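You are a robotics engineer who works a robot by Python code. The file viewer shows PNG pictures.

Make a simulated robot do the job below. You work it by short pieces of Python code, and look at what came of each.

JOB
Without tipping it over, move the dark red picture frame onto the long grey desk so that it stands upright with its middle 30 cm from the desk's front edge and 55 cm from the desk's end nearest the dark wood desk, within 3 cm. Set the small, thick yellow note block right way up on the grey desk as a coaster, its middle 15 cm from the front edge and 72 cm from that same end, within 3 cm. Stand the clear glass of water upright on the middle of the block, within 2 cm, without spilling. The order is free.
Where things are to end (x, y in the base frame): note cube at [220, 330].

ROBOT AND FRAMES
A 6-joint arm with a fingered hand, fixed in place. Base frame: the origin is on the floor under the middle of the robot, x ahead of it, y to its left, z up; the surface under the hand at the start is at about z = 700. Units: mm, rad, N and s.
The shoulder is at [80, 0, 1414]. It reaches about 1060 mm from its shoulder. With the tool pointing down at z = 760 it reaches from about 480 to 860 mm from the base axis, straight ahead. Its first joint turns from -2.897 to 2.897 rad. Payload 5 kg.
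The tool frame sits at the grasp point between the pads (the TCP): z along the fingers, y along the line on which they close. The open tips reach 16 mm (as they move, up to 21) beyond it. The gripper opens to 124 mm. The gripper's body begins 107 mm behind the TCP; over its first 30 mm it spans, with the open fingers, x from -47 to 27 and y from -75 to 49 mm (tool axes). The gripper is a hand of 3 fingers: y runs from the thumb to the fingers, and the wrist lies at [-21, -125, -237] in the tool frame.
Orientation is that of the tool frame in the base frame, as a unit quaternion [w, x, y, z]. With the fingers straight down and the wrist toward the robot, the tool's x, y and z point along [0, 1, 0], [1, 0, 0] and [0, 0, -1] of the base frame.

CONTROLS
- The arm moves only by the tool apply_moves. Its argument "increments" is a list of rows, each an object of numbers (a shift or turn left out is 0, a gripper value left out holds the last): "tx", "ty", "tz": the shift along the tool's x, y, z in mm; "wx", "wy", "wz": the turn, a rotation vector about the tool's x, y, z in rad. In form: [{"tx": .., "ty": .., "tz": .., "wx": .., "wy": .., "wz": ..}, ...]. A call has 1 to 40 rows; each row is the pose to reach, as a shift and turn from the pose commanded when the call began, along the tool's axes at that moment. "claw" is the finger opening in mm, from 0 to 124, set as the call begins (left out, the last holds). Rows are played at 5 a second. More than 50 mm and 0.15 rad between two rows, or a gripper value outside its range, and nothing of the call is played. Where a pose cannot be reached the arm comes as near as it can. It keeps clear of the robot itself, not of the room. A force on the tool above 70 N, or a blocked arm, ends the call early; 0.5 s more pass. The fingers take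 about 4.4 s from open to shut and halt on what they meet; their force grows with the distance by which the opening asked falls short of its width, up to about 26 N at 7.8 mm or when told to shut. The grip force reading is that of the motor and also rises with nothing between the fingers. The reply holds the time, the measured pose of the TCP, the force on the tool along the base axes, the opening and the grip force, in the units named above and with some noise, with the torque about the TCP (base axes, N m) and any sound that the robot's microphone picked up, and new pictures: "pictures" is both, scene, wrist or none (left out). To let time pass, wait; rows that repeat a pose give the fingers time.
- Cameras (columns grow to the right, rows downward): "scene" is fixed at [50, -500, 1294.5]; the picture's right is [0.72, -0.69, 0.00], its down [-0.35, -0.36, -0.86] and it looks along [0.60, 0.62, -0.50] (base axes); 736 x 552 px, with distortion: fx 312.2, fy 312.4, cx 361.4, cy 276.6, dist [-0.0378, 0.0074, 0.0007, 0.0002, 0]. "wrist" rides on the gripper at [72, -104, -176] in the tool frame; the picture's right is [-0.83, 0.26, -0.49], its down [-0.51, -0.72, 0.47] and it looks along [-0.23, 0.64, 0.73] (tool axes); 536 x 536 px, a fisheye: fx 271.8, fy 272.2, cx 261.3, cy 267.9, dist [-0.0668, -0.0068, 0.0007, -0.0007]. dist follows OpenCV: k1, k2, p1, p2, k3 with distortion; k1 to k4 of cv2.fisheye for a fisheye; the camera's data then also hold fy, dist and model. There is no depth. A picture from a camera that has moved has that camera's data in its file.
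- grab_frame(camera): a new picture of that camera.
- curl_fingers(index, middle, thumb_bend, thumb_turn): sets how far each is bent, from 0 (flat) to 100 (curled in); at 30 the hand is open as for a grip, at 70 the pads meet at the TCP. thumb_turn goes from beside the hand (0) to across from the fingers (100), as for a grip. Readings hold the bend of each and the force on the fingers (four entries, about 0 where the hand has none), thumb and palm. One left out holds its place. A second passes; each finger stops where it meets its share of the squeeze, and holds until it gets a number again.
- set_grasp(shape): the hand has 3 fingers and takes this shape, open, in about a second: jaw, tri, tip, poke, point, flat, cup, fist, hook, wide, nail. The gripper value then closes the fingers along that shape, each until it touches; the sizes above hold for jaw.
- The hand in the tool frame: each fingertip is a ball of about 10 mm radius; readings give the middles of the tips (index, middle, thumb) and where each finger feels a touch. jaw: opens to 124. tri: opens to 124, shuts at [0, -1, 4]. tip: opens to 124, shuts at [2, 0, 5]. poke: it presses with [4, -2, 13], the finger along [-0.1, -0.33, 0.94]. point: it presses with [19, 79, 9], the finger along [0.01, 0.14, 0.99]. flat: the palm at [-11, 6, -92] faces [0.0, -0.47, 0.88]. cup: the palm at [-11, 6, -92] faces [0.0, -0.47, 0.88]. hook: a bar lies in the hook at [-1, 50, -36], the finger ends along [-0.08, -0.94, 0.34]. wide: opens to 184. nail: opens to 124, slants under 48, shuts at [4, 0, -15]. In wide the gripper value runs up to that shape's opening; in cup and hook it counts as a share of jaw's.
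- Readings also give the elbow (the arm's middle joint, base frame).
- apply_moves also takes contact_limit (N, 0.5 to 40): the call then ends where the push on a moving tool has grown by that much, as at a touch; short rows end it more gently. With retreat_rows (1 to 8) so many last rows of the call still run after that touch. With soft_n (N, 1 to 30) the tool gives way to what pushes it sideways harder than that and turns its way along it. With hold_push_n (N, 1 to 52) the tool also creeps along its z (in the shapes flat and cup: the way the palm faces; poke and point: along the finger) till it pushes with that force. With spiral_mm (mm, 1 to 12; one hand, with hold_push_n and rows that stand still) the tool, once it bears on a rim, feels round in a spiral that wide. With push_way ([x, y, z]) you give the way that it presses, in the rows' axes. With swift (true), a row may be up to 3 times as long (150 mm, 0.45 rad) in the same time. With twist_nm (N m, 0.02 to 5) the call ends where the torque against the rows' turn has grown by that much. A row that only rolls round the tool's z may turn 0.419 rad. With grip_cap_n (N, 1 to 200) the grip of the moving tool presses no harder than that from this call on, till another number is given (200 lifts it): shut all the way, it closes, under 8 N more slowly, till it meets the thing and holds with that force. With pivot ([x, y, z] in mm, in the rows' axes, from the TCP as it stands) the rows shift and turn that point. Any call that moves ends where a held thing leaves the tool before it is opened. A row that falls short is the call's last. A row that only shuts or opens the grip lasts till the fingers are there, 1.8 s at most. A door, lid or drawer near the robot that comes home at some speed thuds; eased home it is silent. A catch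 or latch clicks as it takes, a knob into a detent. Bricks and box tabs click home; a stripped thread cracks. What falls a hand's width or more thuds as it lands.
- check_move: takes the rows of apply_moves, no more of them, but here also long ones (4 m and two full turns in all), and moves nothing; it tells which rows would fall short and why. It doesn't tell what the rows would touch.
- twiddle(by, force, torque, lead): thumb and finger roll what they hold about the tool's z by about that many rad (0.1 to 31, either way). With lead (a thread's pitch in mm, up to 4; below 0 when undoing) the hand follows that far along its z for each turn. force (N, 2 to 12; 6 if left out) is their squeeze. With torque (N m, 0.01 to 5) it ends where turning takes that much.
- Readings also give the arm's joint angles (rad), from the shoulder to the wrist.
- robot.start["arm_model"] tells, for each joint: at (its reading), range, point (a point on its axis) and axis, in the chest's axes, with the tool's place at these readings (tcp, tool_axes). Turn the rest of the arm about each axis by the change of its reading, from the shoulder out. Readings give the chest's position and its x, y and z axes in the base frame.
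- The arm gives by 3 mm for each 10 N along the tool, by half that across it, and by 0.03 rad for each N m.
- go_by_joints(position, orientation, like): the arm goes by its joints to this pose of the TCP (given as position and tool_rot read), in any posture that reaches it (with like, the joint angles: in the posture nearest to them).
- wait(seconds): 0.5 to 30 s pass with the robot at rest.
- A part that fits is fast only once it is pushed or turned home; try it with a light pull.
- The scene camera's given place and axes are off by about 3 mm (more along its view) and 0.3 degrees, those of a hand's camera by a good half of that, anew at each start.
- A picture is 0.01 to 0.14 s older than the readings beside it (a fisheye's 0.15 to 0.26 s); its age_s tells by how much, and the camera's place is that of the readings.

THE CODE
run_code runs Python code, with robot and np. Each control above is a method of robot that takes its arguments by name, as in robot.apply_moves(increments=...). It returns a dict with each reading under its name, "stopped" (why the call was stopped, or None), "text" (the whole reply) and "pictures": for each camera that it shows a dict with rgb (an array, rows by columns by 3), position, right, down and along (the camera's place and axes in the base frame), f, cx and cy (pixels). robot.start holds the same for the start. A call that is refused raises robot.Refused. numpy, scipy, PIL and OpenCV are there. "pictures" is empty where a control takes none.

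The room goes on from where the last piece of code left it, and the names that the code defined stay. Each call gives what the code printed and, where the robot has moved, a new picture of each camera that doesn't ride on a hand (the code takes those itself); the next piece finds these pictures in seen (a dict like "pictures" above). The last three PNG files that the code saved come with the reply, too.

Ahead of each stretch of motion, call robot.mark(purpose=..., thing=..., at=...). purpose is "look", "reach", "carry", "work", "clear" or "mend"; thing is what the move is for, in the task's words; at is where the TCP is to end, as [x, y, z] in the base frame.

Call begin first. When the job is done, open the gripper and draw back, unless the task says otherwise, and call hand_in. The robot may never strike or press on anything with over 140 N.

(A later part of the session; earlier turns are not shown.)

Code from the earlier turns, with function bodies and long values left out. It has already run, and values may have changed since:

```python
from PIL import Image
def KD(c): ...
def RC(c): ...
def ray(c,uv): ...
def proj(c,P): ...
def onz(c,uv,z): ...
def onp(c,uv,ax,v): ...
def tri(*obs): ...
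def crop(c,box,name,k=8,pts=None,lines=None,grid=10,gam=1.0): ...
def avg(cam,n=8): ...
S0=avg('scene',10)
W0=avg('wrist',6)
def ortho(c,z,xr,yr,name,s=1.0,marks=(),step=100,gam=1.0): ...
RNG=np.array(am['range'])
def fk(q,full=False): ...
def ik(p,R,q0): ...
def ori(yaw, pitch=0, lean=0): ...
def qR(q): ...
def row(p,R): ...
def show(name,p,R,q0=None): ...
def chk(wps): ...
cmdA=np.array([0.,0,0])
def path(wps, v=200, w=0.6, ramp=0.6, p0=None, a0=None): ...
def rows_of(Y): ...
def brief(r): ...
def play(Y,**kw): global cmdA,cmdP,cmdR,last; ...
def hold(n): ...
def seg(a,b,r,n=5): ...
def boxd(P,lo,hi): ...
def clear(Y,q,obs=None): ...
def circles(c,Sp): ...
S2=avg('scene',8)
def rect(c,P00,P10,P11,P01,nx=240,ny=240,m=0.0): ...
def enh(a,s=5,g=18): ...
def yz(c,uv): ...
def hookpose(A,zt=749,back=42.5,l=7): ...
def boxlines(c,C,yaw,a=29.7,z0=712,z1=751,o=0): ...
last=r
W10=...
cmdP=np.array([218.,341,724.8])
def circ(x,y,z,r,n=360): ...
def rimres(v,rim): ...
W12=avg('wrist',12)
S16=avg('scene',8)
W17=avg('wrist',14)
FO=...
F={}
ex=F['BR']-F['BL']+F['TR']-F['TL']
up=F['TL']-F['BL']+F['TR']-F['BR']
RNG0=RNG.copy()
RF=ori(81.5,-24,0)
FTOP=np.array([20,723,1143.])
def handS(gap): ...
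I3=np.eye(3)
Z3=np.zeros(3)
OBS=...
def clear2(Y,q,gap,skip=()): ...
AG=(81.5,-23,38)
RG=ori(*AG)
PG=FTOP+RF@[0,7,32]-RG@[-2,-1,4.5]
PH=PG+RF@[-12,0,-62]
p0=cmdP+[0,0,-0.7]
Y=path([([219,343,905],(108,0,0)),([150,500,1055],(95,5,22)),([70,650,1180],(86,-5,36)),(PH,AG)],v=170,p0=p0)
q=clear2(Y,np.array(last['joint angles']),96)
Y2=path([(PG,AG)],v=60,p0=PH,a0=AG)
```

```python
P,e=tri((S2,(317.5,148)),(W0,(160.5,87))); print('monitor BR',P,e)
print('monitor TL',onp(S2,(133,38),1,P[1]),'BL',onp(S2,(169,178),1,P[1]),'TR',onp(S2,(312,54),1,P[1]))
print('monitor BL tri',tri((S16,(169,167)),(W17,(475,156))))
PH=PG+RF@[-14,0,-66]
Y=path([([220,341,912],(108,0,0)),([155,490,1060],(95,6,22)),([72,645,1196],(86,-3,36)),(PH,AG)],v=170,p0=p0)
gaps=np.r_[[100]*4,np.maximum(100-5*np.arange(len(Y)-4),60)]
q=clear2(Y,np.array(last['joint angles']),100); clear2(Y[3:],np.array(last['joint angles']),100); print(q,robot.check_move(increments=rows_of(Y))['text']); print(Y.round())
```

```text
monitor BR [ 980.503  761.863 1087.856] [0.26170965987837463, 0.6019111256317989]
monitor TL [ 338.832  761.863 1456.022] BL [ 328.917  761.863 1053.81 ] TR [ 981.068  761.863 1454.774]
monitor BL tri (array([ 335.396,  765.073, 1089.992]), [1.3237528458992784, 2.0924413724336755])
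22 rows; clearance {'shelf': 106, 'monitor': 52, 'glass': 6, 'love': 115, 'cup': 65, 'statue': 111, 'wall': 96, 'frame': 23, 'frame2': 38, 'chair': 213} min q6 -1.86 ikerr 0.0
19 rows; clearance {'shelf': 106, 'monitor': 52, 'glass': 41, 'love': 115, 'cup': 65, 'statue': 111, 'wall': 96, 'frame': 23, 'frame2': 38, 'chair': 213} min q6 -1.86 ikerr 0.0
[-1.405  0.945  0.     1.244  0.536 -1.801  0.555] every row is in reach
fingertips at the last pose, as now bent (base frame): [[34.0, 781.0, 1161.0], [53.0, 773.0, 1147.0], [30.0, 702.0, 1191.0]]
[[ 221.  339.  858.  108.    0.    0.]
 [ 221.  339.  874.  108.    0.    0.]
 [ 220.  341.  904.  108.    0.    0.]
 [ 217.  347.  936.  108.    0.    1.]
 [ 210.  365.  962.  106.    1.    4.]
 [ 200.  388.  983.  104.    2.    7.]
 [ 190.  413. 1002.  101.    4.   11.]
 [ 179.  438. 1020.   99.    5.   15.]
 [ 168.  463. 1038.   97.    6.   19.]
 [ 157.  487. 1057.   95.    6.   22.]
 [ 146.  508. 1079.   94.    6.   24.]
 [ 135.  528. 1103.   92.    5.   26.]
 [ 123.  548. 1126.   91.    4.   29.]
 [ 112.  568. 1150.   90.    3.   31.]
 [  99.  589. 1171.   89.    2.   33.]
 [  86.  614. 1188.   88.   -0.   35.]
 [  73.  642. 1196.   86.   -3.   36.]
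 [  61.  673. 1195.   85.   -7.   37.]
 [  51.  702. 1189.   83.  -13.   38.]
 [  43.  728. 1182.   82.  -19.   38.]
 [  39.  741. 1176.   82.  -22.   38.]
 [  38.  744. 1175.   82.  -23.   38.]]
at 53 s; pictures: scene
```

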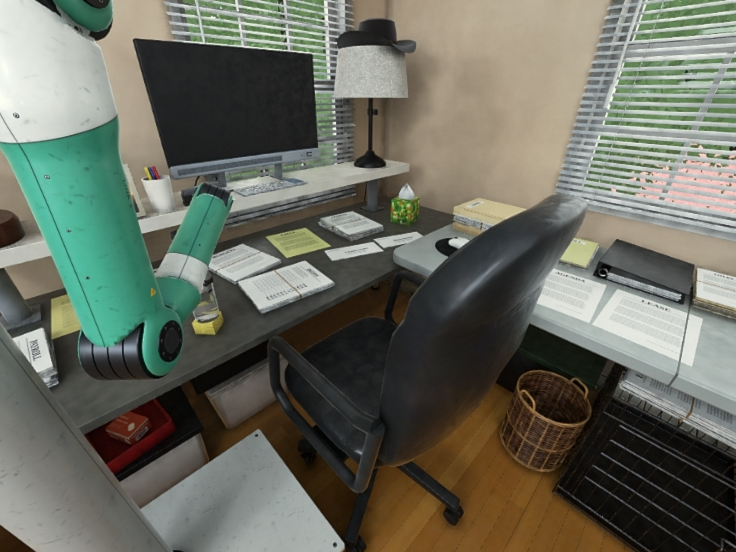

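```python
OBS['monitor']=(Z3,I3,[320,750,1030],[1000,840,1470])
robot.mark(purpose='clear',thing='clear glass of water',at=[221,339,855])
r=play(np.array([np.r_[p0,cmdA]]*7),claw=100)
Wt=avg('wrist',3); crop(Wt,(150,240,330,430),'a.png',4,gam=0.8)
if r['finger_gap']>94 and not r['stopped']:
    robot.mark(purpose='reach',thing='dark red picture frame',at=[float(v) for v in PG.round()])
    r=play(Y)
W18=avg('wrist',14); S18=avg('scene',10)
Image.fromarray(W18['rgb'].astype(np.uint8)).resize((1072,1072),Image.LANCZOS).save('w.png')
crop(S18,(160,240,260,350),'b.png',8,gam=0.8)
```

```text
{'stopped': None, 'time': 55.5, 'position': [221.4, 338.4, 856.7], 'wrist_force': [0.9, 0.7, 0.9], 'torque': [0.0, -0.02, 0.01], 'finger_gap': 99.7, 'gripper_force': 0.0, 'finger forces': [0.0, 0.0, 0.0, 0.1, 0.0, 0.0], 'fingertips': [[8.6, 59.6, 5.1], [-15.0, 59.7, 4.9], [-0.1, -61.2, 4.7]], 'joint angles': [-0.848, -0.229, 0.0, 2.162, 0.543, -1.571, -0.934]}
{'mean force': [-0.07, -0.03, 0.04], "joints allow a turn about the tool's z of": [2.094, -0.698]}
cmd [221.  339.  855.2] [108.   0.   0.] rot err deg [-0.226 -0.036 -0.168]
{'stopped': None, 'time': 60.4, 'position': [38.5, 741.9, 1176.1], 'wrist_force': [0.1, 1.0, -0.4], 'torque': [-0.02, -0.01, 0.0], 'finger_gap': 99.8, 'gripper_force': 0.0, 'finger forces': [0.0, 0.0, 0.0, 0.0, 0.0, 0.0], 'fingertips': [[8.6, 59.6, 5.1], [-15.4, 60.0, 5.2], [-0.1, -61.2, 4.7]], 'joint angles': [-1.403, 0.944, 0.0, 1.248, 0.538, -1.803, 0.559]}
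{"joints allow a turn about the tool's z of": [0.524, -1.222]}
cmd [  38.429  743.512 1175.22 ] [ 81.5 -23.   38. ] rot err deg [-0.015  0.063 -0.201]
at 60 s; pictures: scene, a.png, w.png, b.png
```

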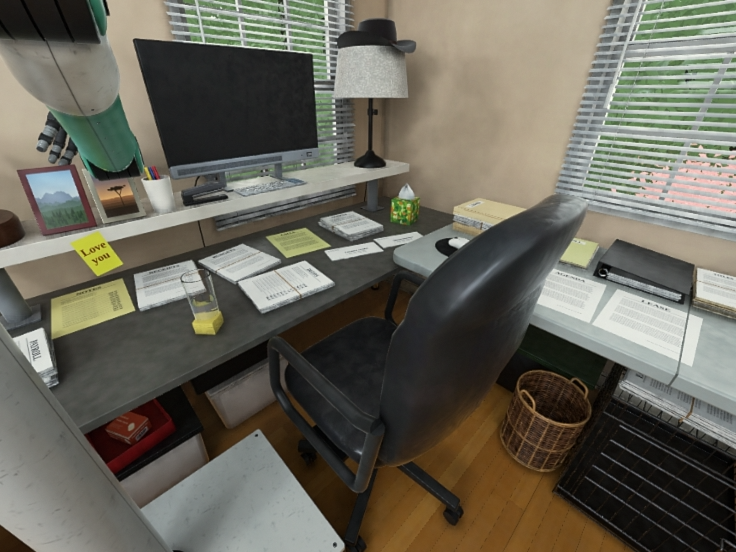

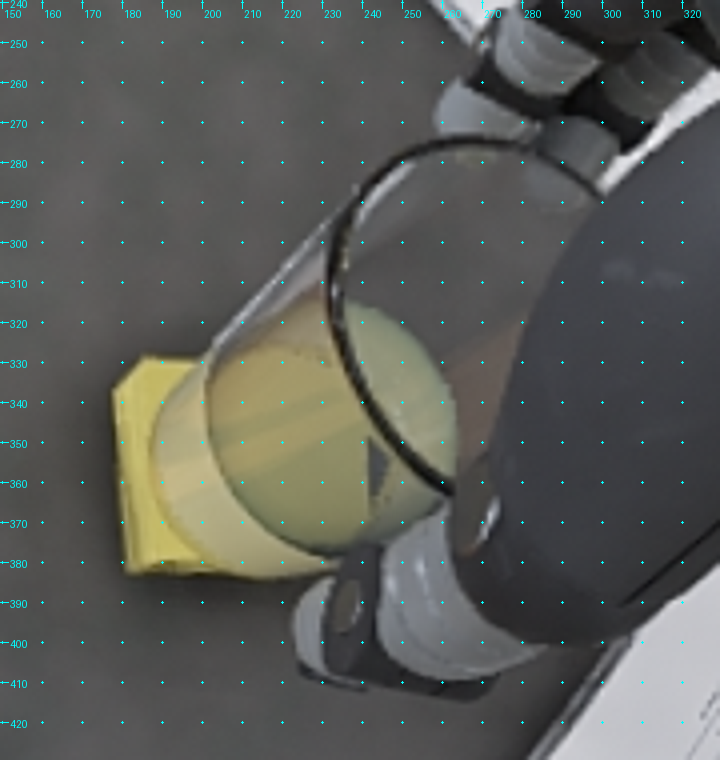

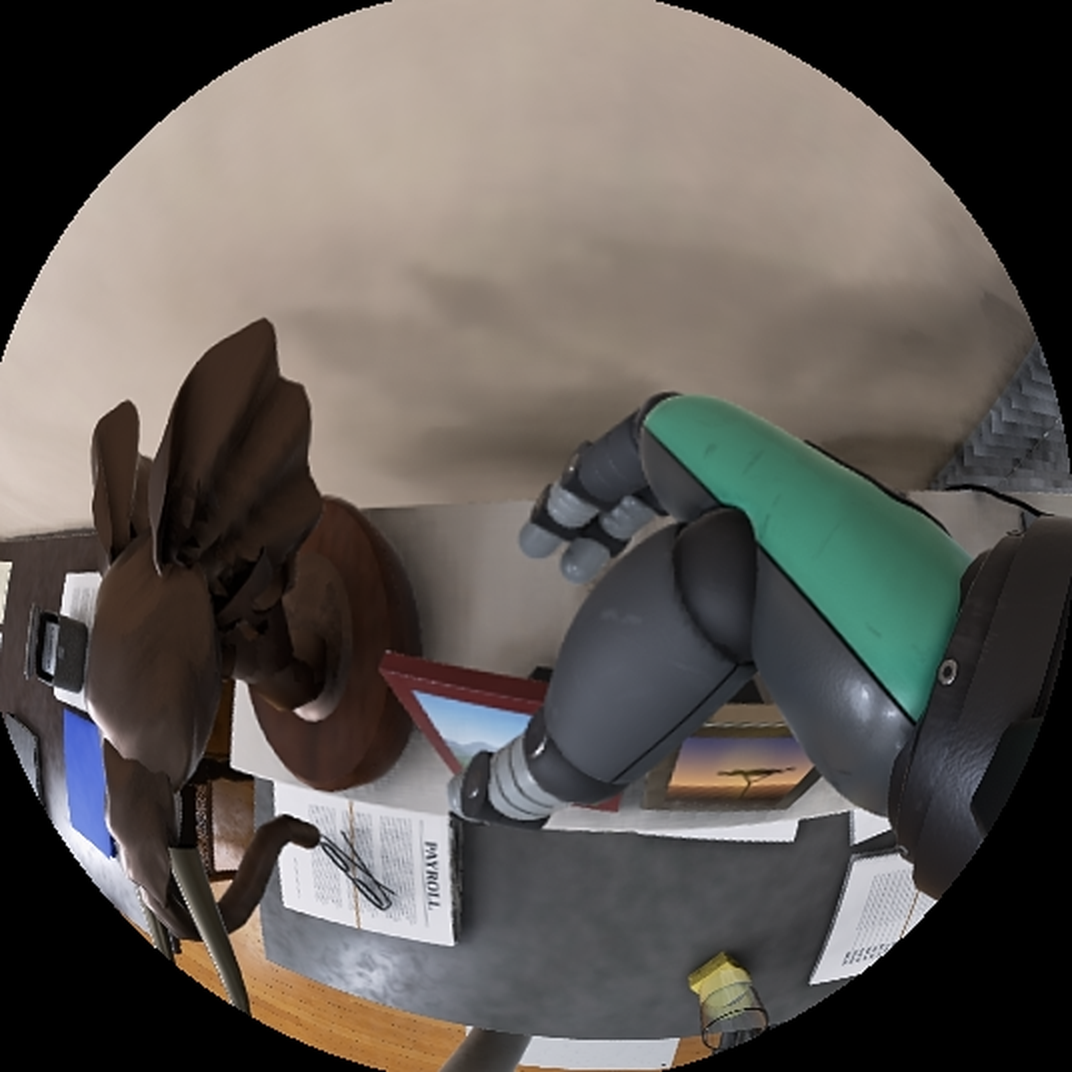

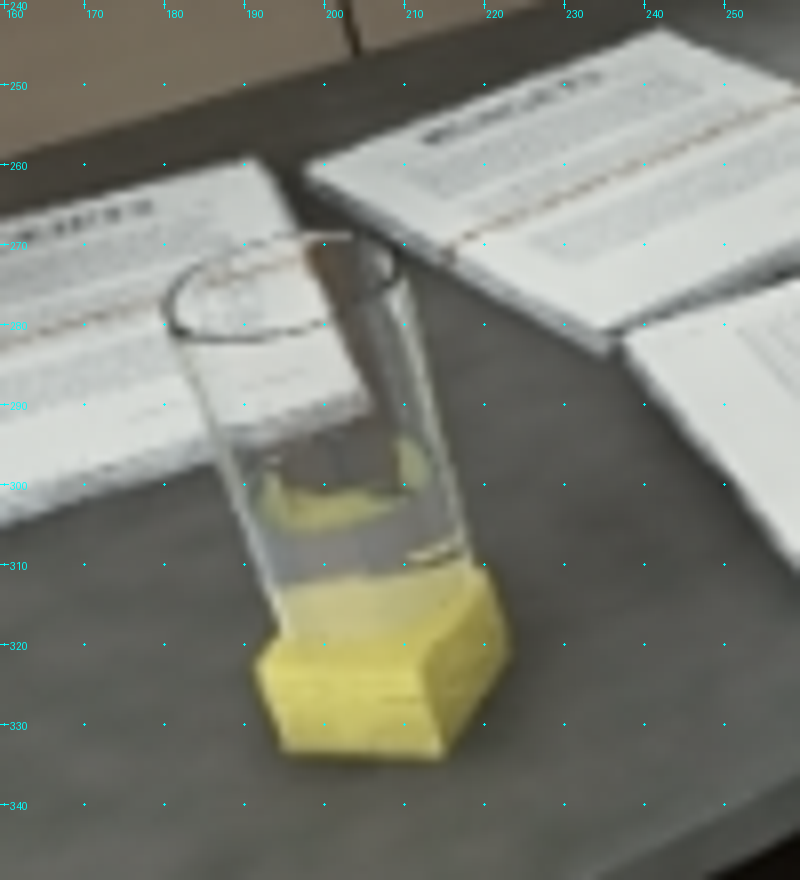

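```python
def framelines(c,top,R,w=62,t=12,hh=177):
    P=lambda a,b,d:top+R@[a,b,d]
    return [proj(c,np.linspace(P(*a),P(*b),12)) for a,b in [((w,0,0),(-w,0,0)),((w,t,0),(-w,t,0)),((w,0,0),(w,0,hh)),((-w,0,0),(-w,0,hh)),((w,0,hh),(-w,0,hh)),((w,0,0),(w,t,0))]]
crop(W18,(175,305,325,420),'a.png',8,gam=0.7,lines=framelines(W18,FTOP,RF))
crop(W18,(30,300,200,520),'b.png',4,gam=0.7)
print('trunk tip',tri((W18,(158,420)),(W12,(376,76))),tri((W18,(158,420)),(W17,(257,0))), onz(W18,(158,420),1100),onz(W18,(158,420),1200))
```

```text
trunk tip (array([-135.465,  608.614, 1060.318]), [2.671753772653744, 2.429594469247644]) (array([-128.025,  612.123, 1062.572]), [0.7517187480228111, 0.5151853948200881]) [-104.143  623.056 1100.   ] [ -37.144  654.536 1200.   ]
at 60 s; pictures: a.png, b.png
```

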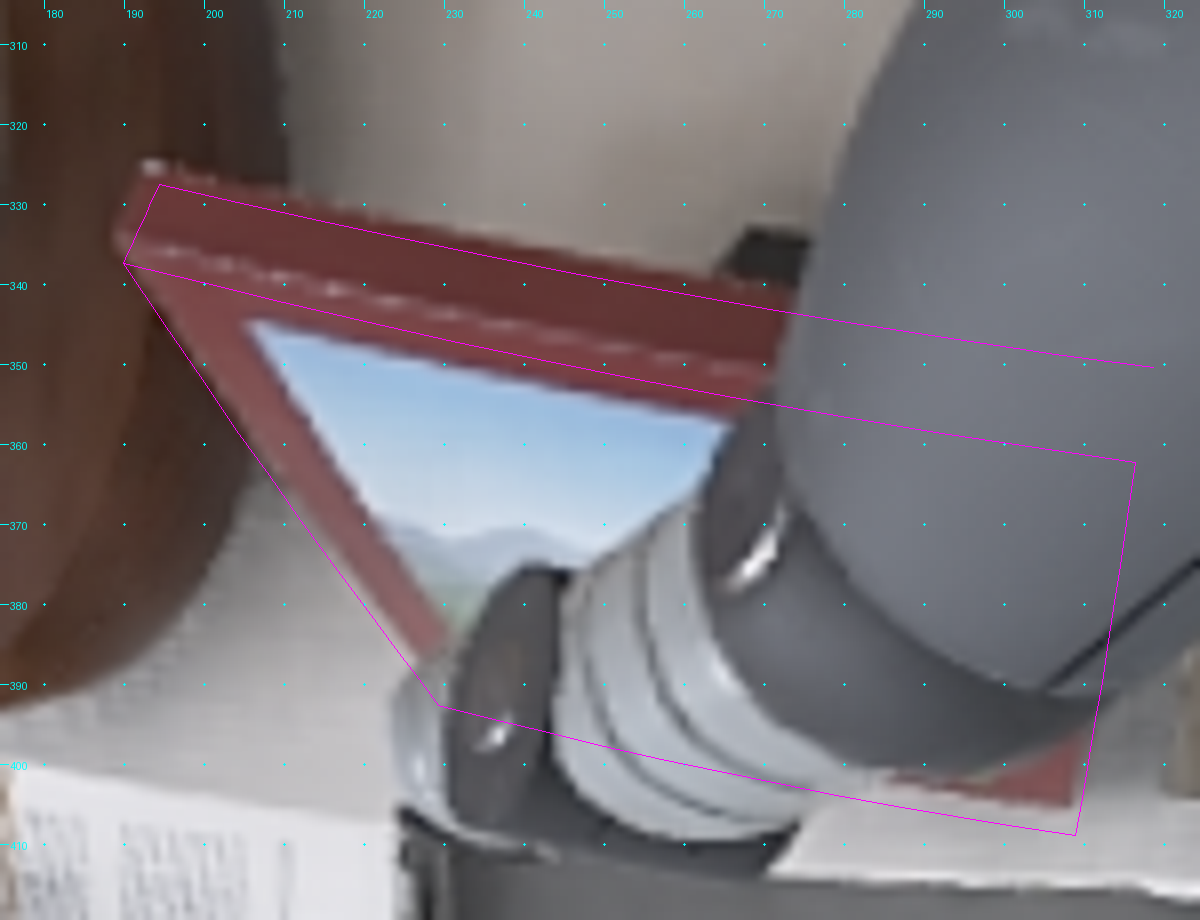

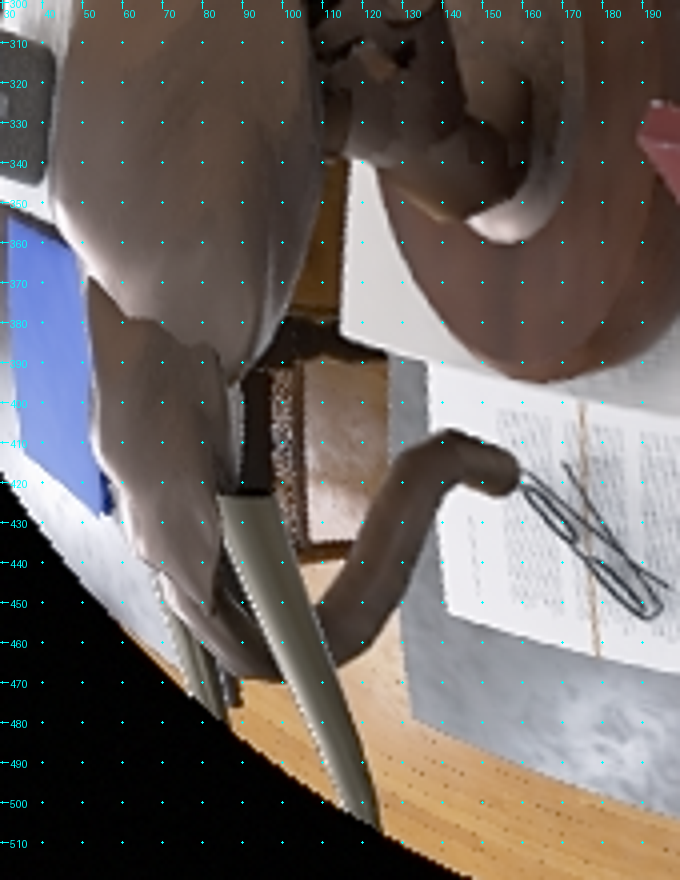

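```python
TL,e=tri(*FO['TL'][1:],(W18,(188.3,334.3)));print('TL',TL,e)
BR,e=tri(*FO['BR'][1:],(W18,(308.7,405.3)));print('BR',BR,e)
print('iTL',tri(*FO['iTL'][1:],(W18,(205,344))))
a=onz(W18,(270,351),TL[2]); print('top edge pt',a,np.degrees(np.arctan2(a[1]-TL[1],a[0]-TL[0])))
print('back',onz(W18,(192.5,324),TL[2]-5))
print('foot',onz(W18,(267.5,332.7),976),onz(W18,(275,334),976))
print('shelf edge',onz(W18,(300,414.5),975),onz(W18,(200,404),975))
for z in (1080,1130,1180): print('tusk',onz(W18,(122,507),z))
print('scene border',onp(S18,(0,150),1,500))
print('desk edge',onz(W18,(300,519),700), 'block', tri((W18,(361,474)),(S18,(209,311))))
```

```text
TL [ -42.732  735.476 1143.784] [0.635041878044159, 0.6622265098820906, 0.4890606326261222]
BR [ 69.323 648.35  981.325] [0.26032111856993917, 0.2360865199496394, 0.42983278242781864]
iTL (array([ -29.632,  727.816, 1130.935]), [0.7556382942421384, 0.6780674258891166, 0.2476665779977589])
top edge pt [  39.685  723.606 1143.784] -8.195368642396648
back [ -41.95   746.513 1138.784]
foot [  2.241 759.978 976.   ] [ 13.982 758.127 976.   ]
shelf edge [ 57.572 632.069 975.   ] [-104.06   633.145  975.   ]
tusk [-216.601  387.936 1080.   ]
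tusk [-166.782  441.373 1130.   ]
tusk [-116.963  494.811 1180.   ]
scene border [ -26.969  500.    1211.044]
desk edge [ 70.665 206.726 700.   ] block (array([231.403, 390.231, 715.597]), [6.191308707422634, 6.069961006701604])
at 60 s; pictures: none, as the robot has not moved
```

```python
RF=ori(81.5,-23.2,0); FTOP=np.array([18.6,726.3,1143.8]); OBS['frame']=(FTOP,RF,[-62,0,0],[62,12,177])
OBS['shelf']=(Z3,I3,[-400,632,927],[1515,900,976]); OBS['tusk']=(Z3,I3,[-260,380,1040],[-100,700,1300])
AG=(81.5,-23.2,38); RG=ori(*AG); PG=FTOP+RF@[0,6,32]-RG@[-2,-0.5,4.5]; print(PG)
fp=[FTOP+RF@[a,b,c] for a in np.linspace(-62,62,5) for b in (0,12) for c in np.linspace(0,177,8)]
for a in(-21,21): fp+=list(np.linspace(FTOP+RF@[a,14,60],np.array([22,758,976])+RF@[a,0,0],6))
FPT=(np.array(fp)-PG)@RG
def clearF(Y):
    for y in Y:
        P=FPT@ori(*y[3:]).T+y[:3]
        print(y.round(),{k:round(float(np.min(boxd((P-OBS[k][0])@OBS[k][1],OBS[k][2],OBS[k][3])))) for k in('shelf','love','frame2','tusk','glass')},'low %.0f'%P[:,2].min())
RNG[5,0]=-2.6
for yw in (60,70,81,90):
    print(yw,[round(float(ik(np.array([30,540,1135.]),ori(yw,pi,38),np.array([-1.4,0.6,0,1.5,0.5,-1.6,0.5]))[0][5]),2) for pi in (-20,-16,-12,-8,-4)])
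RNG[:]=RNG0
AP=(90,-23.2,38); RFP=ori(90,-23.2,0); FTP=np.array([50,515.6,1143.8-276]); PP=FTP+RFP@[0,6,32]-ori(*AP)@[-2,-0.5,4.5]; print(PP)
YC=path([(PG+[-3,-6,16],(81.5,-22,38)),([15,630,1140],(79,-13,38)),([30,535,1132],(79,-8,38)),([42,505,1040],(84,-14,38)),([49,507,930],(89,-22,38)),(PP+[0,0,18],AP)],v=130,p0=PG,a0=AG)
clear2(YC,np.array(last['joint angles']),12,skip=('frame',)); clearF(YC)
clear2(np.array([np.r_[PP,AP]]),np.array(last['joint angles']),50,skip=('frame',))
print(robot.check_move(increments=[row(PG,RG)]+rows_of(YC)+[row(PP,ori(*AP))])['text'])
```

```text
[  19.079  721.426 1116.218]
60 [-2.02, -1.97, -1.91, -1.85, -1.78]
70 [-2.03, -1.98, -1.93, -1.87, -1.8]
81 [-2.06, -2.01, -1.95, -1.9, -1.83]
90 [-2.09, -2.04, -1.99, -1.93, -1.87]
[ 51.194 510.85  840.218]
22 rows; clearance {'shelf': 28, 'monitor': 127, 'glass': 113, 'love': 15, 'cup': 104, 'statue': 91, 'wall': 122, 'frame2': 18, 'chair': 238, 'tusk': 96} min q6 -1.89 ikerr 0.0
[  19.  721. 1118.   82.  -23.   38.] {'shelf': 2, 'love': 17, 'frame2': 13, 'tusk': 51, 'glass': 312} low 978
[  16.  717. 1130.   82.  -22.   38.] {'shelf': 14, 'love': 27, 'frame2': 16, 'tusk': 47, 'glass': 315} low 990
[  15.  695. 1137.   81.  -19.   38.] {'shelf': 17, 'love': 25, 'frame2': 27, 'tusk': 47, 'glass': 304} low 993
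[  15.  670. 1139.   80.  -17.   38.] {'shelf': 18, 'love': 26, 'frame2': 38, 'tusk': 47, 'glass': 288} low 994
[  15.  645. 1140.   79.  -14.   38.] {'shelf': 18, 'love': 26, 'frame2': 51, 'tusk': 47, 'glass': 271} low 993
[  15.  619. 1140.   79.  -12.   38.] {'shelf': 31, 'love': 36, 'frame2': 48, 'tusk': 48, 'glass': 253} low 992
[  18.  594. 1139.   79.  -11.   38.] {'shelf': 34, 'love': 45, 'frame2': 45, 'tusk': 51, 'glass': 235} low 991
[  22.  569. 1137.   79.   -9.   38.] {'shelf': 34, 'love': 42, 'frame2': 47, 'tusk': 56, 'glass': 216} low 989
[  28.  544. 1134.   79.   -8.   38.] {'shelf': 35, 'love': 40, 'frame2': 57, 'tusk': 62, 'glass': 196} low 985
[  33.  525. 1121.   79.   -9.   38.] {'shelf': 38, 'love': 34, 'frame2': 66, 'tusk': 68, 'glass': 173} low 972
[  36.  515. 1098.   81.  -10.   38.] {'shelf': 47, 'love': 35, 'frame2': 75, 'tusk': 72, 'glass': 152} low 950
[  39.  509. 1074.   82.  -12.   38.] {'shelf': 57, 'love': 45, 'frame2': 90, 'tusk': 75, 'glass': 134} low 926
[  41.  505. 1049.   84.  -13.   38.] {'shelf': 65, 'love': 53, 'frame2': 108, 'tusk': 78, 'glass': 121} low 902
[  43.  505. 1023.   85.  -15.   38.] {'shelf': 79, 'love': 57, 'frame2': 125, 'tusk': 81, 'glass': 114} low 877
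[ 45. 505. 998.  86. -17.  38.] {'shelf': 96, 'love': 63, 'frame2': 139, 'tusk': 84, 'glass': 109} low 853
[ 47. 506. 972.  88. -20.  38.] {'shelf': 111, 'love': 68, 'frame2': 131, 'tusk': 93, 'glass': 105} low 830
[ 48. 507. 947.  89. -21.  38.] {'shelf': 109, 'love': 77, 'frame2': 128, 'tusk': 107, 'glass': 102} low 806
[ 49. 507. 922.  89. -22.  38.] {'shelf': 108, 'love': 89, 'frame2': 130, 'tusk': 125, 'glass': 100} low 781
[ 50. 508. 896.  90. -23.  38.] {'shelf': 108, 'love': 96, 'frame2': 138, 'tusk': 145, 'glass': 99} low 756
[ 51. 510. 873.  90. -23.  38.] {'shelf': 111, 'love': 94, 'frame2': 147, 'tusk': 165, 'glass': 99} low 733
[ 51. 511. 860.  90. -23.  38.] {'shelf': 114, 'love': 94, 'frame2': 154, 'tusk': 176, 'glass': 100} low 720
[ 51. 511. 858.  90. -23.  38.] {'shelf': 115, 'love': 93, 'frame2': 155, 'tusk': 178, 'glass': 100} low 718
1 rows; clearance {'shelf': 38, 'monitor': 254, 'glass': 104, 'love': 15, 'cup': 123, 'statue': 213, 'wall': 325, 'frame2': 85, 'chair': 238, 'tusk': 179} min q6 -1.58 ikerr 0.0
every row is in reach
fingertips at the last pose, as now bent (base frame): [[42.0, 566.0, 818.0], [60.0, 560.0, 804.0], [49.0, 453.0, 861.0]]
at 60 s; pictures: scene
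```

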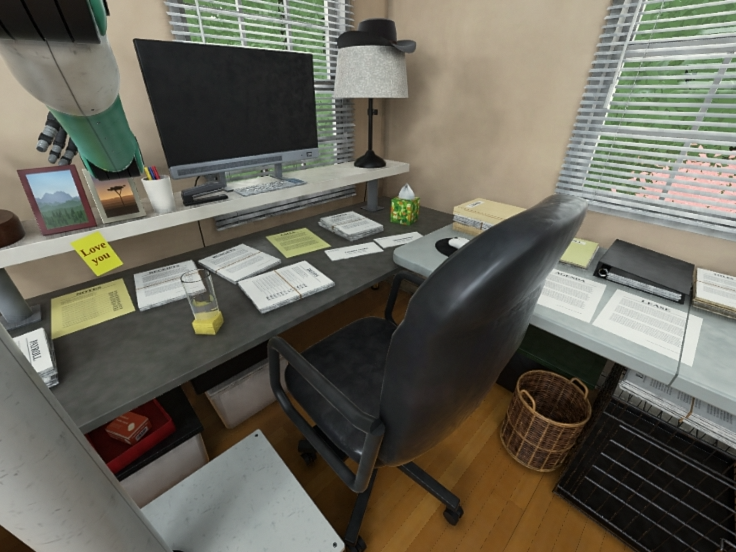

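```python
PG=FTOP+RF@[0,6,29]-RG@[-2,-0.5,4.5]+[0,0.8,0]; FPT=(np.array(fp)-PG)@RG
Y=path([(PG,AG)],v=45,ramp=0.6)
clear2(Y,np.array(last['joint angles']),np.maximum(100-5.6*(np.arange(len(Y))+2),40))
r=play(Y,claw=40)
W19=avg('wrist',8); S19=avg('scene',6)
crop(W19,(175,235,345,420),'a.png',6,gam=0.7,lines=framelines(W19,FTOP,RF))
crop(S19,(0,110,150,250),'b.png',6,gam=0.8)
```

```text
10 rows; clearance {'shelf': 107, 'monitor': 99, 'glass': 225, 'love': 152, 'cup': 104, 'statue': 96, 'wall': 99, 'frame': 11, 'frame2': 38, 'chair': 311, 'tusk': 101} min q6 -1.80 ikerr 0.0
{'stopped': None, 'time': 63.9, 'position': [20.6, 723.3, 1119.3], 'wrist_force': [0.9, -0.8, 0.5], 'torque': [-0.04, 0.01, -0.03], 'finger_gap': 41.0, 'gripper_force': 0.1, 'finger forces': [0.0, 0.0, 0.0, 0.1, 0.0, 0.1], 'fingertips': [[7.8, 30.3, 4.6], [-15.5, 29.9, 4.8], [-0.6, -31.0, 3.2]], 'joint angles': [-1.428, 0.819, 0.0, 1.333, 0.522, -1.758, 0.555]}
{"joints allow a turn about the tool's z of": [0.698, -1.396]}
cmd [  19.254  723.395 1118.976] [ 81.5 -23.2  38. ] rot err deg [ 0.206 -0.053 -0.077]
at 64 s; pictures: scene, a.png, b.png
```

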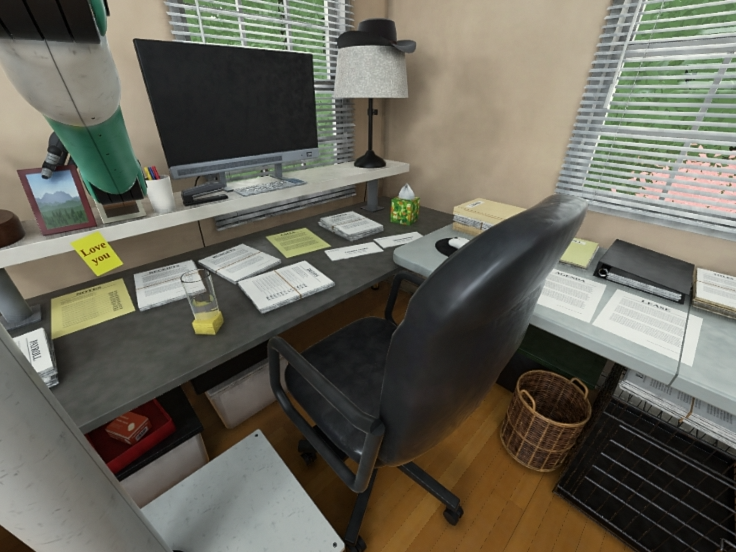

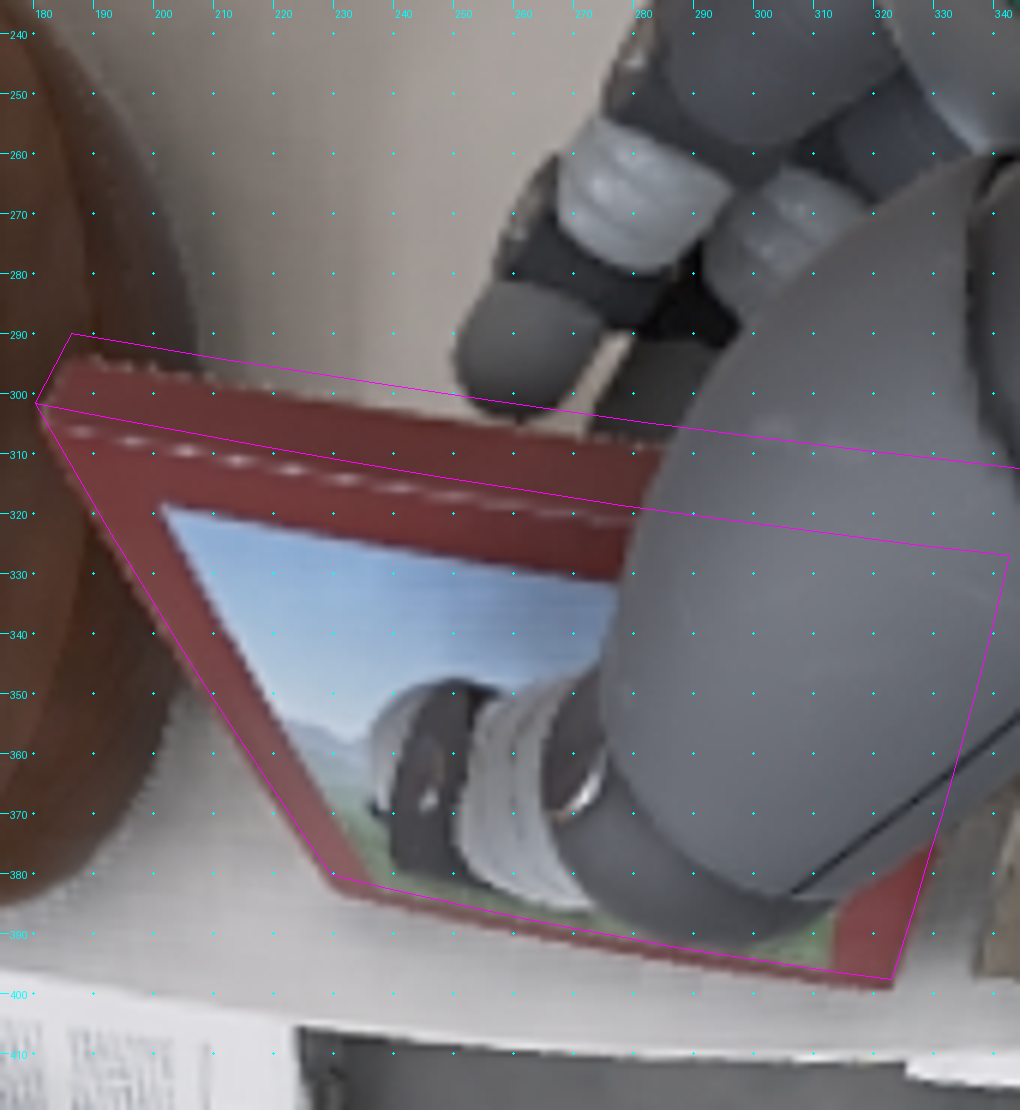

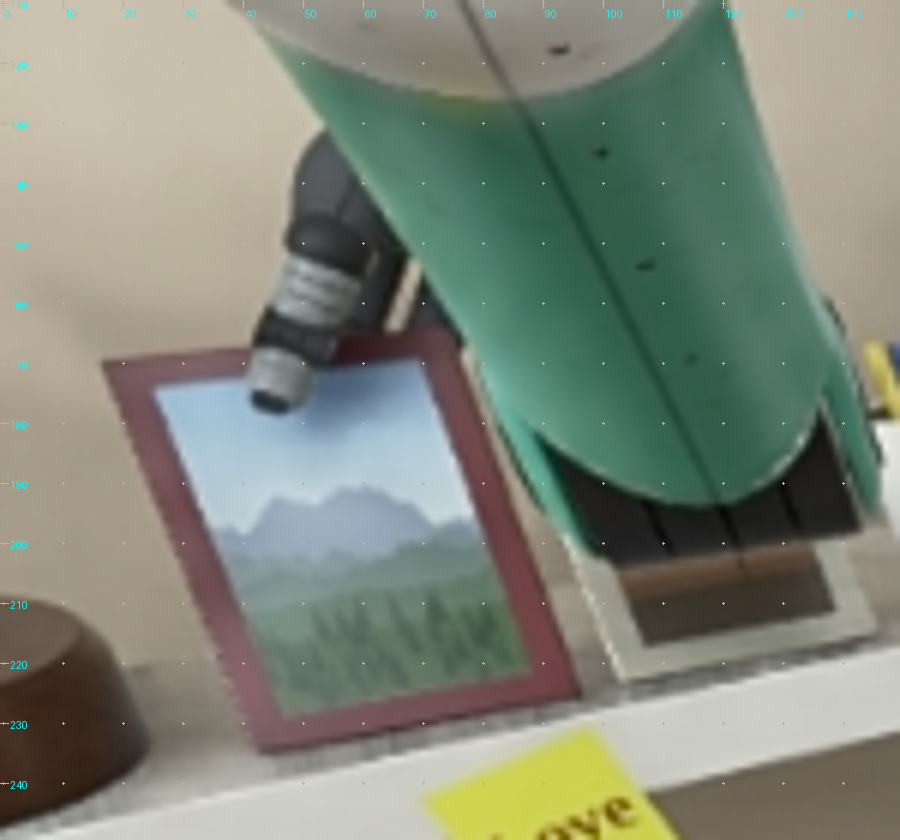

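```python
PG2=PG-RG[:,1]*2.0
r=play(np.array([np.r_[PG2,AG]]*8),claw=0,grip_cap_n=15)
W20=avg('wrist',8); S20=avg('scene',6)
crop(W20,(175,235,345,420),'a.png',6,gam=0.7,lines=framelines(W20,FTOP,RF))
```

```text
{'stopped': None, 'time': 65.9, 'position': [18.6, 721.5, 1119.3], 'wrist_force': [0.5, -1.1, 0.3], 'torque': [0.0, -0.02, 0.01], 'finger_gap': 3.9, 'gripper_force': 14.7, 'finger forces': [9.0, 6.1, 0.0, 0.0, 15.2, 0.1], 'fingertips': [[9.3, 11.5, 5.2], [-16.2, 12.1, 4.4], [0.0, -14.8, 3.8]], 'joint angles': [-1.429, 0.815, 0.0, 1.342, 0.522, -1.761, 0.559]}
{'mean force': [0.09, 0.15, -0.14], 'touch': [[9.2, 5.0, 4.6], [-16.4, 5.2, 5.1], [0.4, -7.6, 3.3]], "joints allow a turn about the tool's z of": [0.524, -1.396]}
cmd [  18.982  721.577 1119.763] [ 81.5 -23.2  38. ] rot err deg [ 0.206 -0.053 -0.077]
at 66 s; pictures: scene, a.png
```

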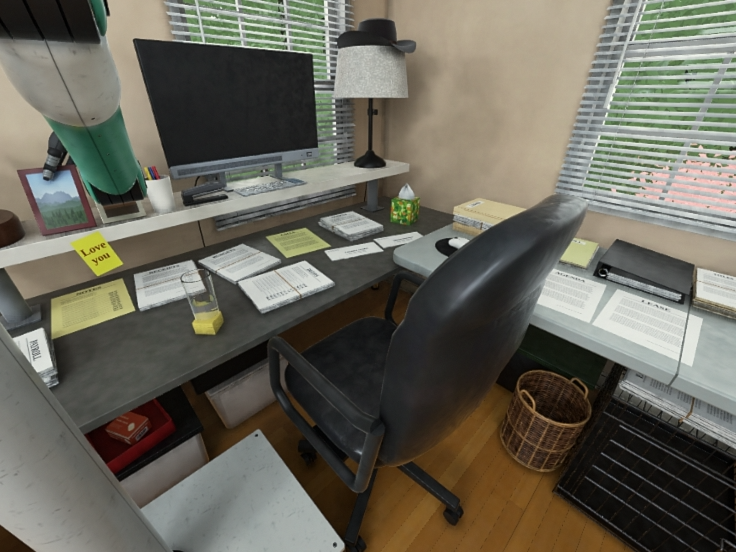

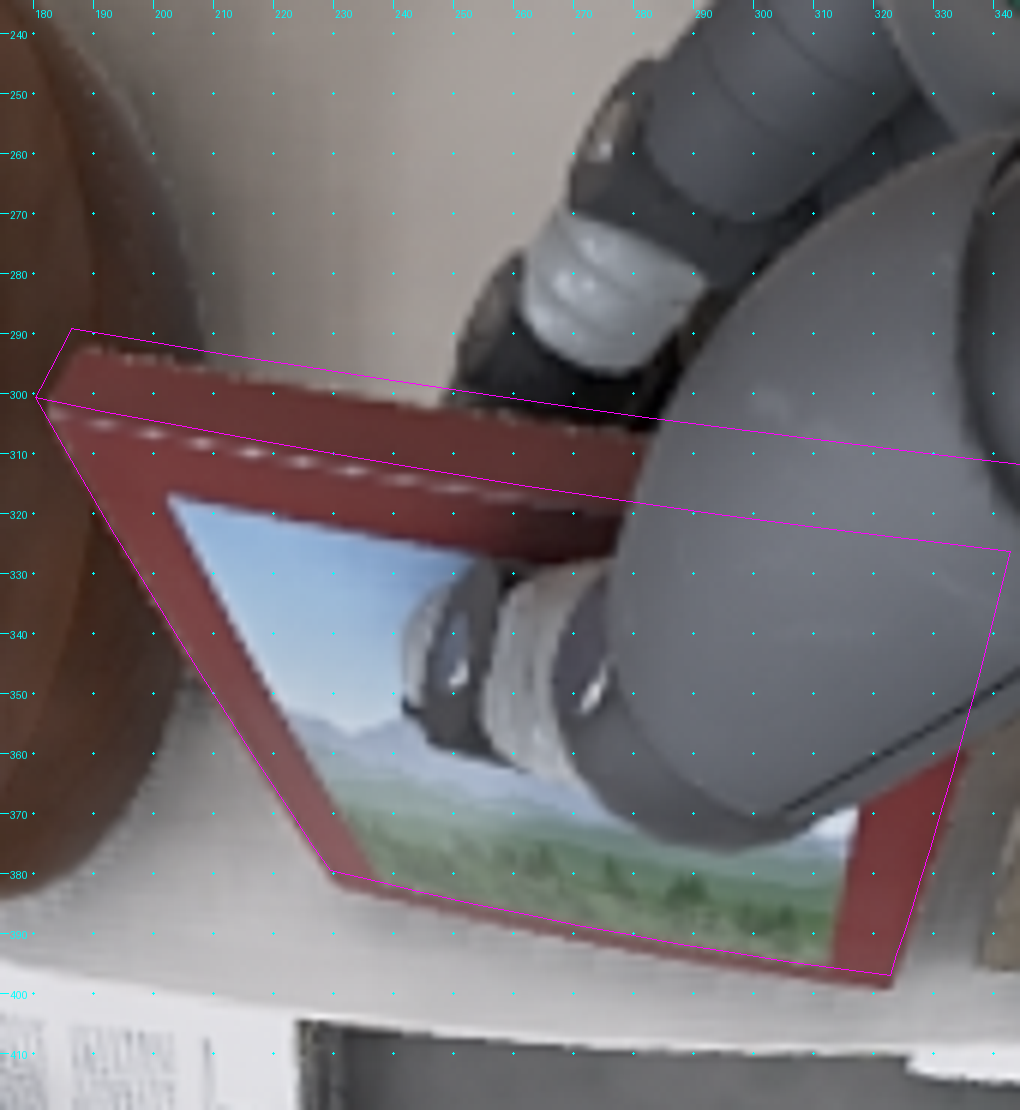

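```python
robot.mark(purpose='carry',thing='dark red picture frame',at=[52,510,844])
Y=path([(PG2+[-3,-6,21],(81.5,-21.5,38))],v=50,ramp=0.4)
r=play(Y)
W21=avg('wrist',6); S21=avg('scene',6)
crop(W21,(175,235,345,420),'a.png',6,gam=0.7,lines=framelines(W20,FTOP,RF))
crop(S21,(0,110,150,250),'b.png',6,gam=0.8)
```

```text
{'stopped': None, 'time': 67.2, 'position': [15.9, 715.7, 1141.3], 'wrist_force': [0.8, 0.1, -2.0], 'torque': [0.06, 0.02, -0.01], 'finger_gap': 4.0, 'gripper_force': 14.9, 'finger forces': [8.9, 6.5, 0.0, 0.1, 14.7, 0.0], 'fingertips': [[9.3, 11.5, 5.2], [-14.9, 12.2, 6.4], [0.0, -14.8, 3.8]], 'joint angles': [-1.433, 0.817, 0.0, 1.401, 0.524, -1.798, 0.574]}
{'touch': [[9.0, 5.1, 4.8], [-14.5, 4.7, 6.5], [-0.4, -6.6, 3.8]], "joints allow a turn about the tool's z of": [0.524, -1.571]}
cmd [  15.982  715.577 1140.763] [ 81.5 -21.5  38. ] rot err deg [-0.206 -0.187  0.149]
at 67 s; pictures: scene, a.png, b.png
```

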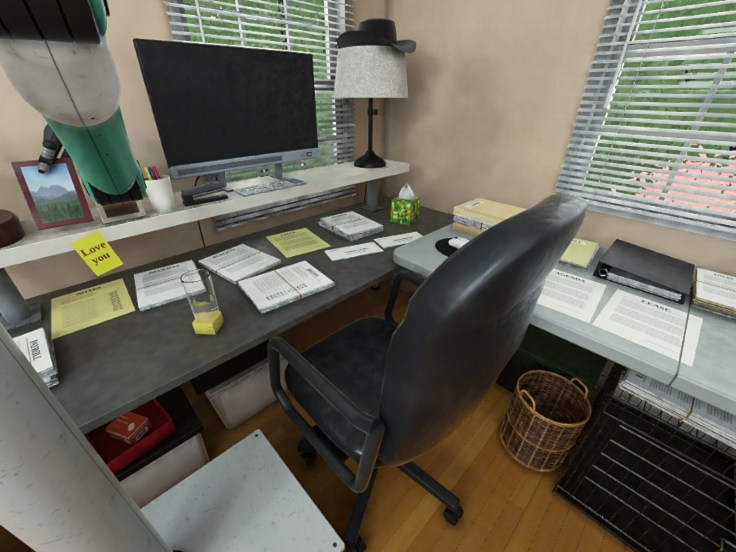

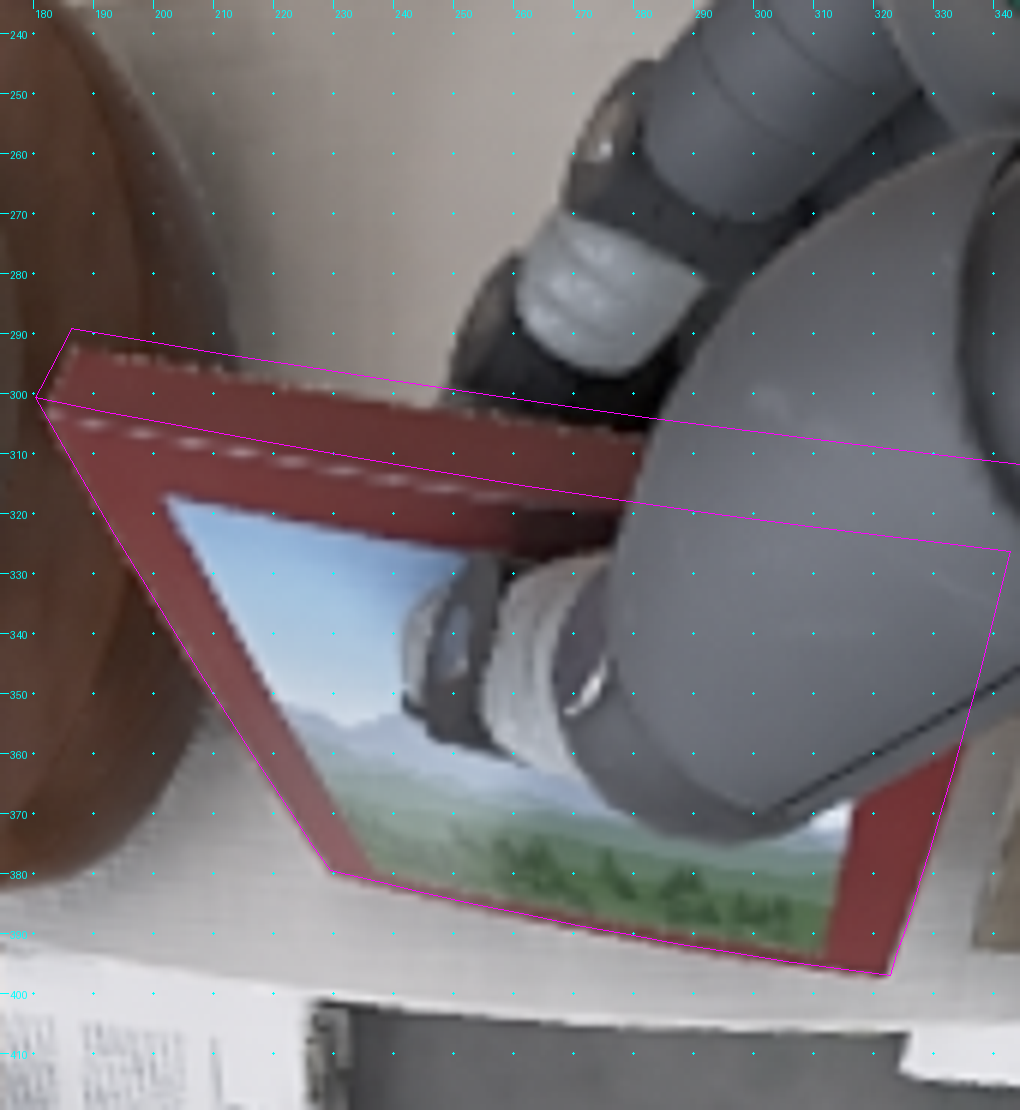

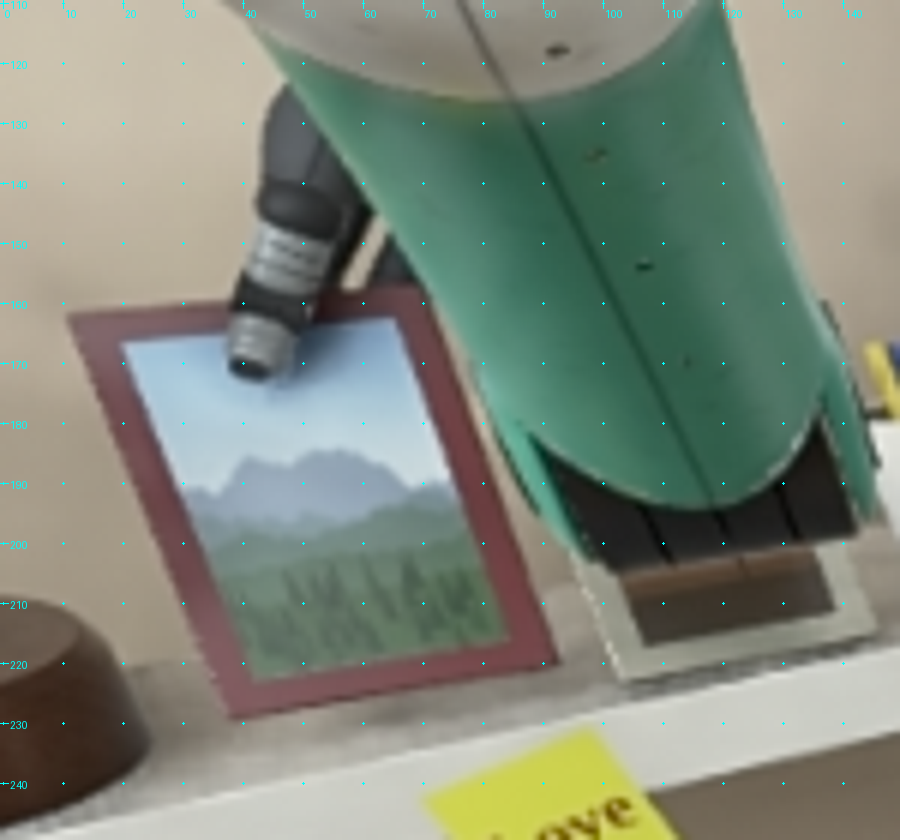

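```python
AP=(87,-24.3,38); PP=np.array([52.5,512.5,1119.8-276])
FPT=(np.array(fp)+[0,-2,0]-PG2)@ori(81.5,-24.3,38)
YC=path([([16,630,1143],(79,-15,38)),([30,530,1135],(77,-11,38)),([42,498,1040],(81,-16,38)),([49,500,930],(85,-23,38)),(PP+[0,-2,16],AP)],v=125)
q=clear2(YC,np.array(last['joint angles']),12,skip=('frame',)); clearF(YC[::2])
t=robot.check_move(increments=rows_of(YC)+[row(PP,ori(*AP))])['text']; print(t)
if t.startswith('every'):
    r=play(YC)
    W22=avg('wrist',6); S22=avg('scene',6)
    crop(W22,(175,235,345,420),'a.png',6,gam=0.7,lines=framelines(W20,FTOP,RF))
    Image.fromarray(W22['rgb'].astype(np.uint8)).resize((1072,1072),Image.LANCZOS).save('w.png')
```

```text
22 rows; clearance {'shelf': 31, 'monitor': 139, 'glass': 113, 'love': 17, 'cup': 114, 'statue': 92, 'wall': 131, 'frame2': 19, 'chair': 236, 'tusk': 97} min q6 -1.94 ikerr 0.0
[  16.  713. 1141.   81.  -21.   38.] {'shelf': 19, 'love': 31, 'frame2': 19, 'tusk': 48, 'glass': 316} low 995
[  16.  678. 1143.   80.  -18.   38.] {'shelf': 18, 'love': 26, 'frame2': 34, 'tusk': 48, 'glass': 292} low 994
[  16.  629. 1143.   79.  -15.   38.] {'shelf': 28, 'love': 33, 'frame2': 48, 'tusk': 48, 'glass': 256} low 992
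[  21.  579. 1141.   78.  -13.   38.] {'shelf': 31, 'love': 39, 'frame2': 46, 'tusk': 53, 'glass': 220} low 989
[  30.  531. 1135.   77.  -11.   38.] {'shelf': 41, 'love': 40, 'frame2': 69, 'tusk': 63, 'glass': 181} low 983
[  37.  507. 1094.   79.  -13.   38.] {'shelf': 60, 'love': 48, 'frame2': 90, 'tusk': 72, 'glass': 140} low 942
[  42.  498. 1045.   81.  -16.   38.] {'shelf': 78, 'love': 63, 'frame2': 123, 'tusk': 78, 'glass': 112} low 895
[ 45. 498. 996.  83. -19.  38.] {'shelf': 107, 'love': 72, 'frame2': 147, 'tusk': 85, 'glass': 104} low 848
[ 48. 499. 946.  84. -22.  38.] {'shelf': 114, 'love': 86, 'frame2': 140, 'tusk': 111, 'glass': 97} low 801
[ 51. 504. 896.  86. -24.  38.] {'shelf': 111, 'love': 99, 'frame2': 147, 'tusk': 149, 'glass': 95} low 753
[ 52. 510. 862.  87. -24.  38.] {'shelf': 114, 'love': 93, 'frame2': 159, 'tusk': 178, 'glass': 97} low 718
every row is in reach
fingertips at the last pose, as now bent (base frame): [[43.0, 524.0, 840.0], [61.0, 517.0, 826.0], [49.0, 497.0, 847.0]]
{'stopped': None, 'time': 72.0, 'position': [53.5, 510.6, 860.7], 'wrist_force': [-0.1, 0.7, -2.2], 'torque': [0.06, -0.02, 0.02], 'finger_gap': 3.5, 'gripper_force': 15.1, 'finger forces': [8.9, 6.3, 0.1, 0.0, 14.4, 0.0], 'fingertips': [[9.3, 11.5, 5.2], [-14.9, 12.2, 6.4], [1.2, -14.3, 4.5]], 'joint angles': [-1.288, 0.18, 0.0, 1.655, 0.579, -1.625, 0.213]}
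{'touch': [[8.9, 4.6, 4.9], [-14.9, 4.7, 6.1], [1.0, -7.1, 4.8]], "joints allow a turn about the tool's z of": [0.873, -1.745]}
cmd [ 52.5 510.5 859.8] [ 87.  -24.3  38. ] rot err deg [-0.248  0.152  0.136]
at 72 s; pictures: scene, a.png, w.png
```

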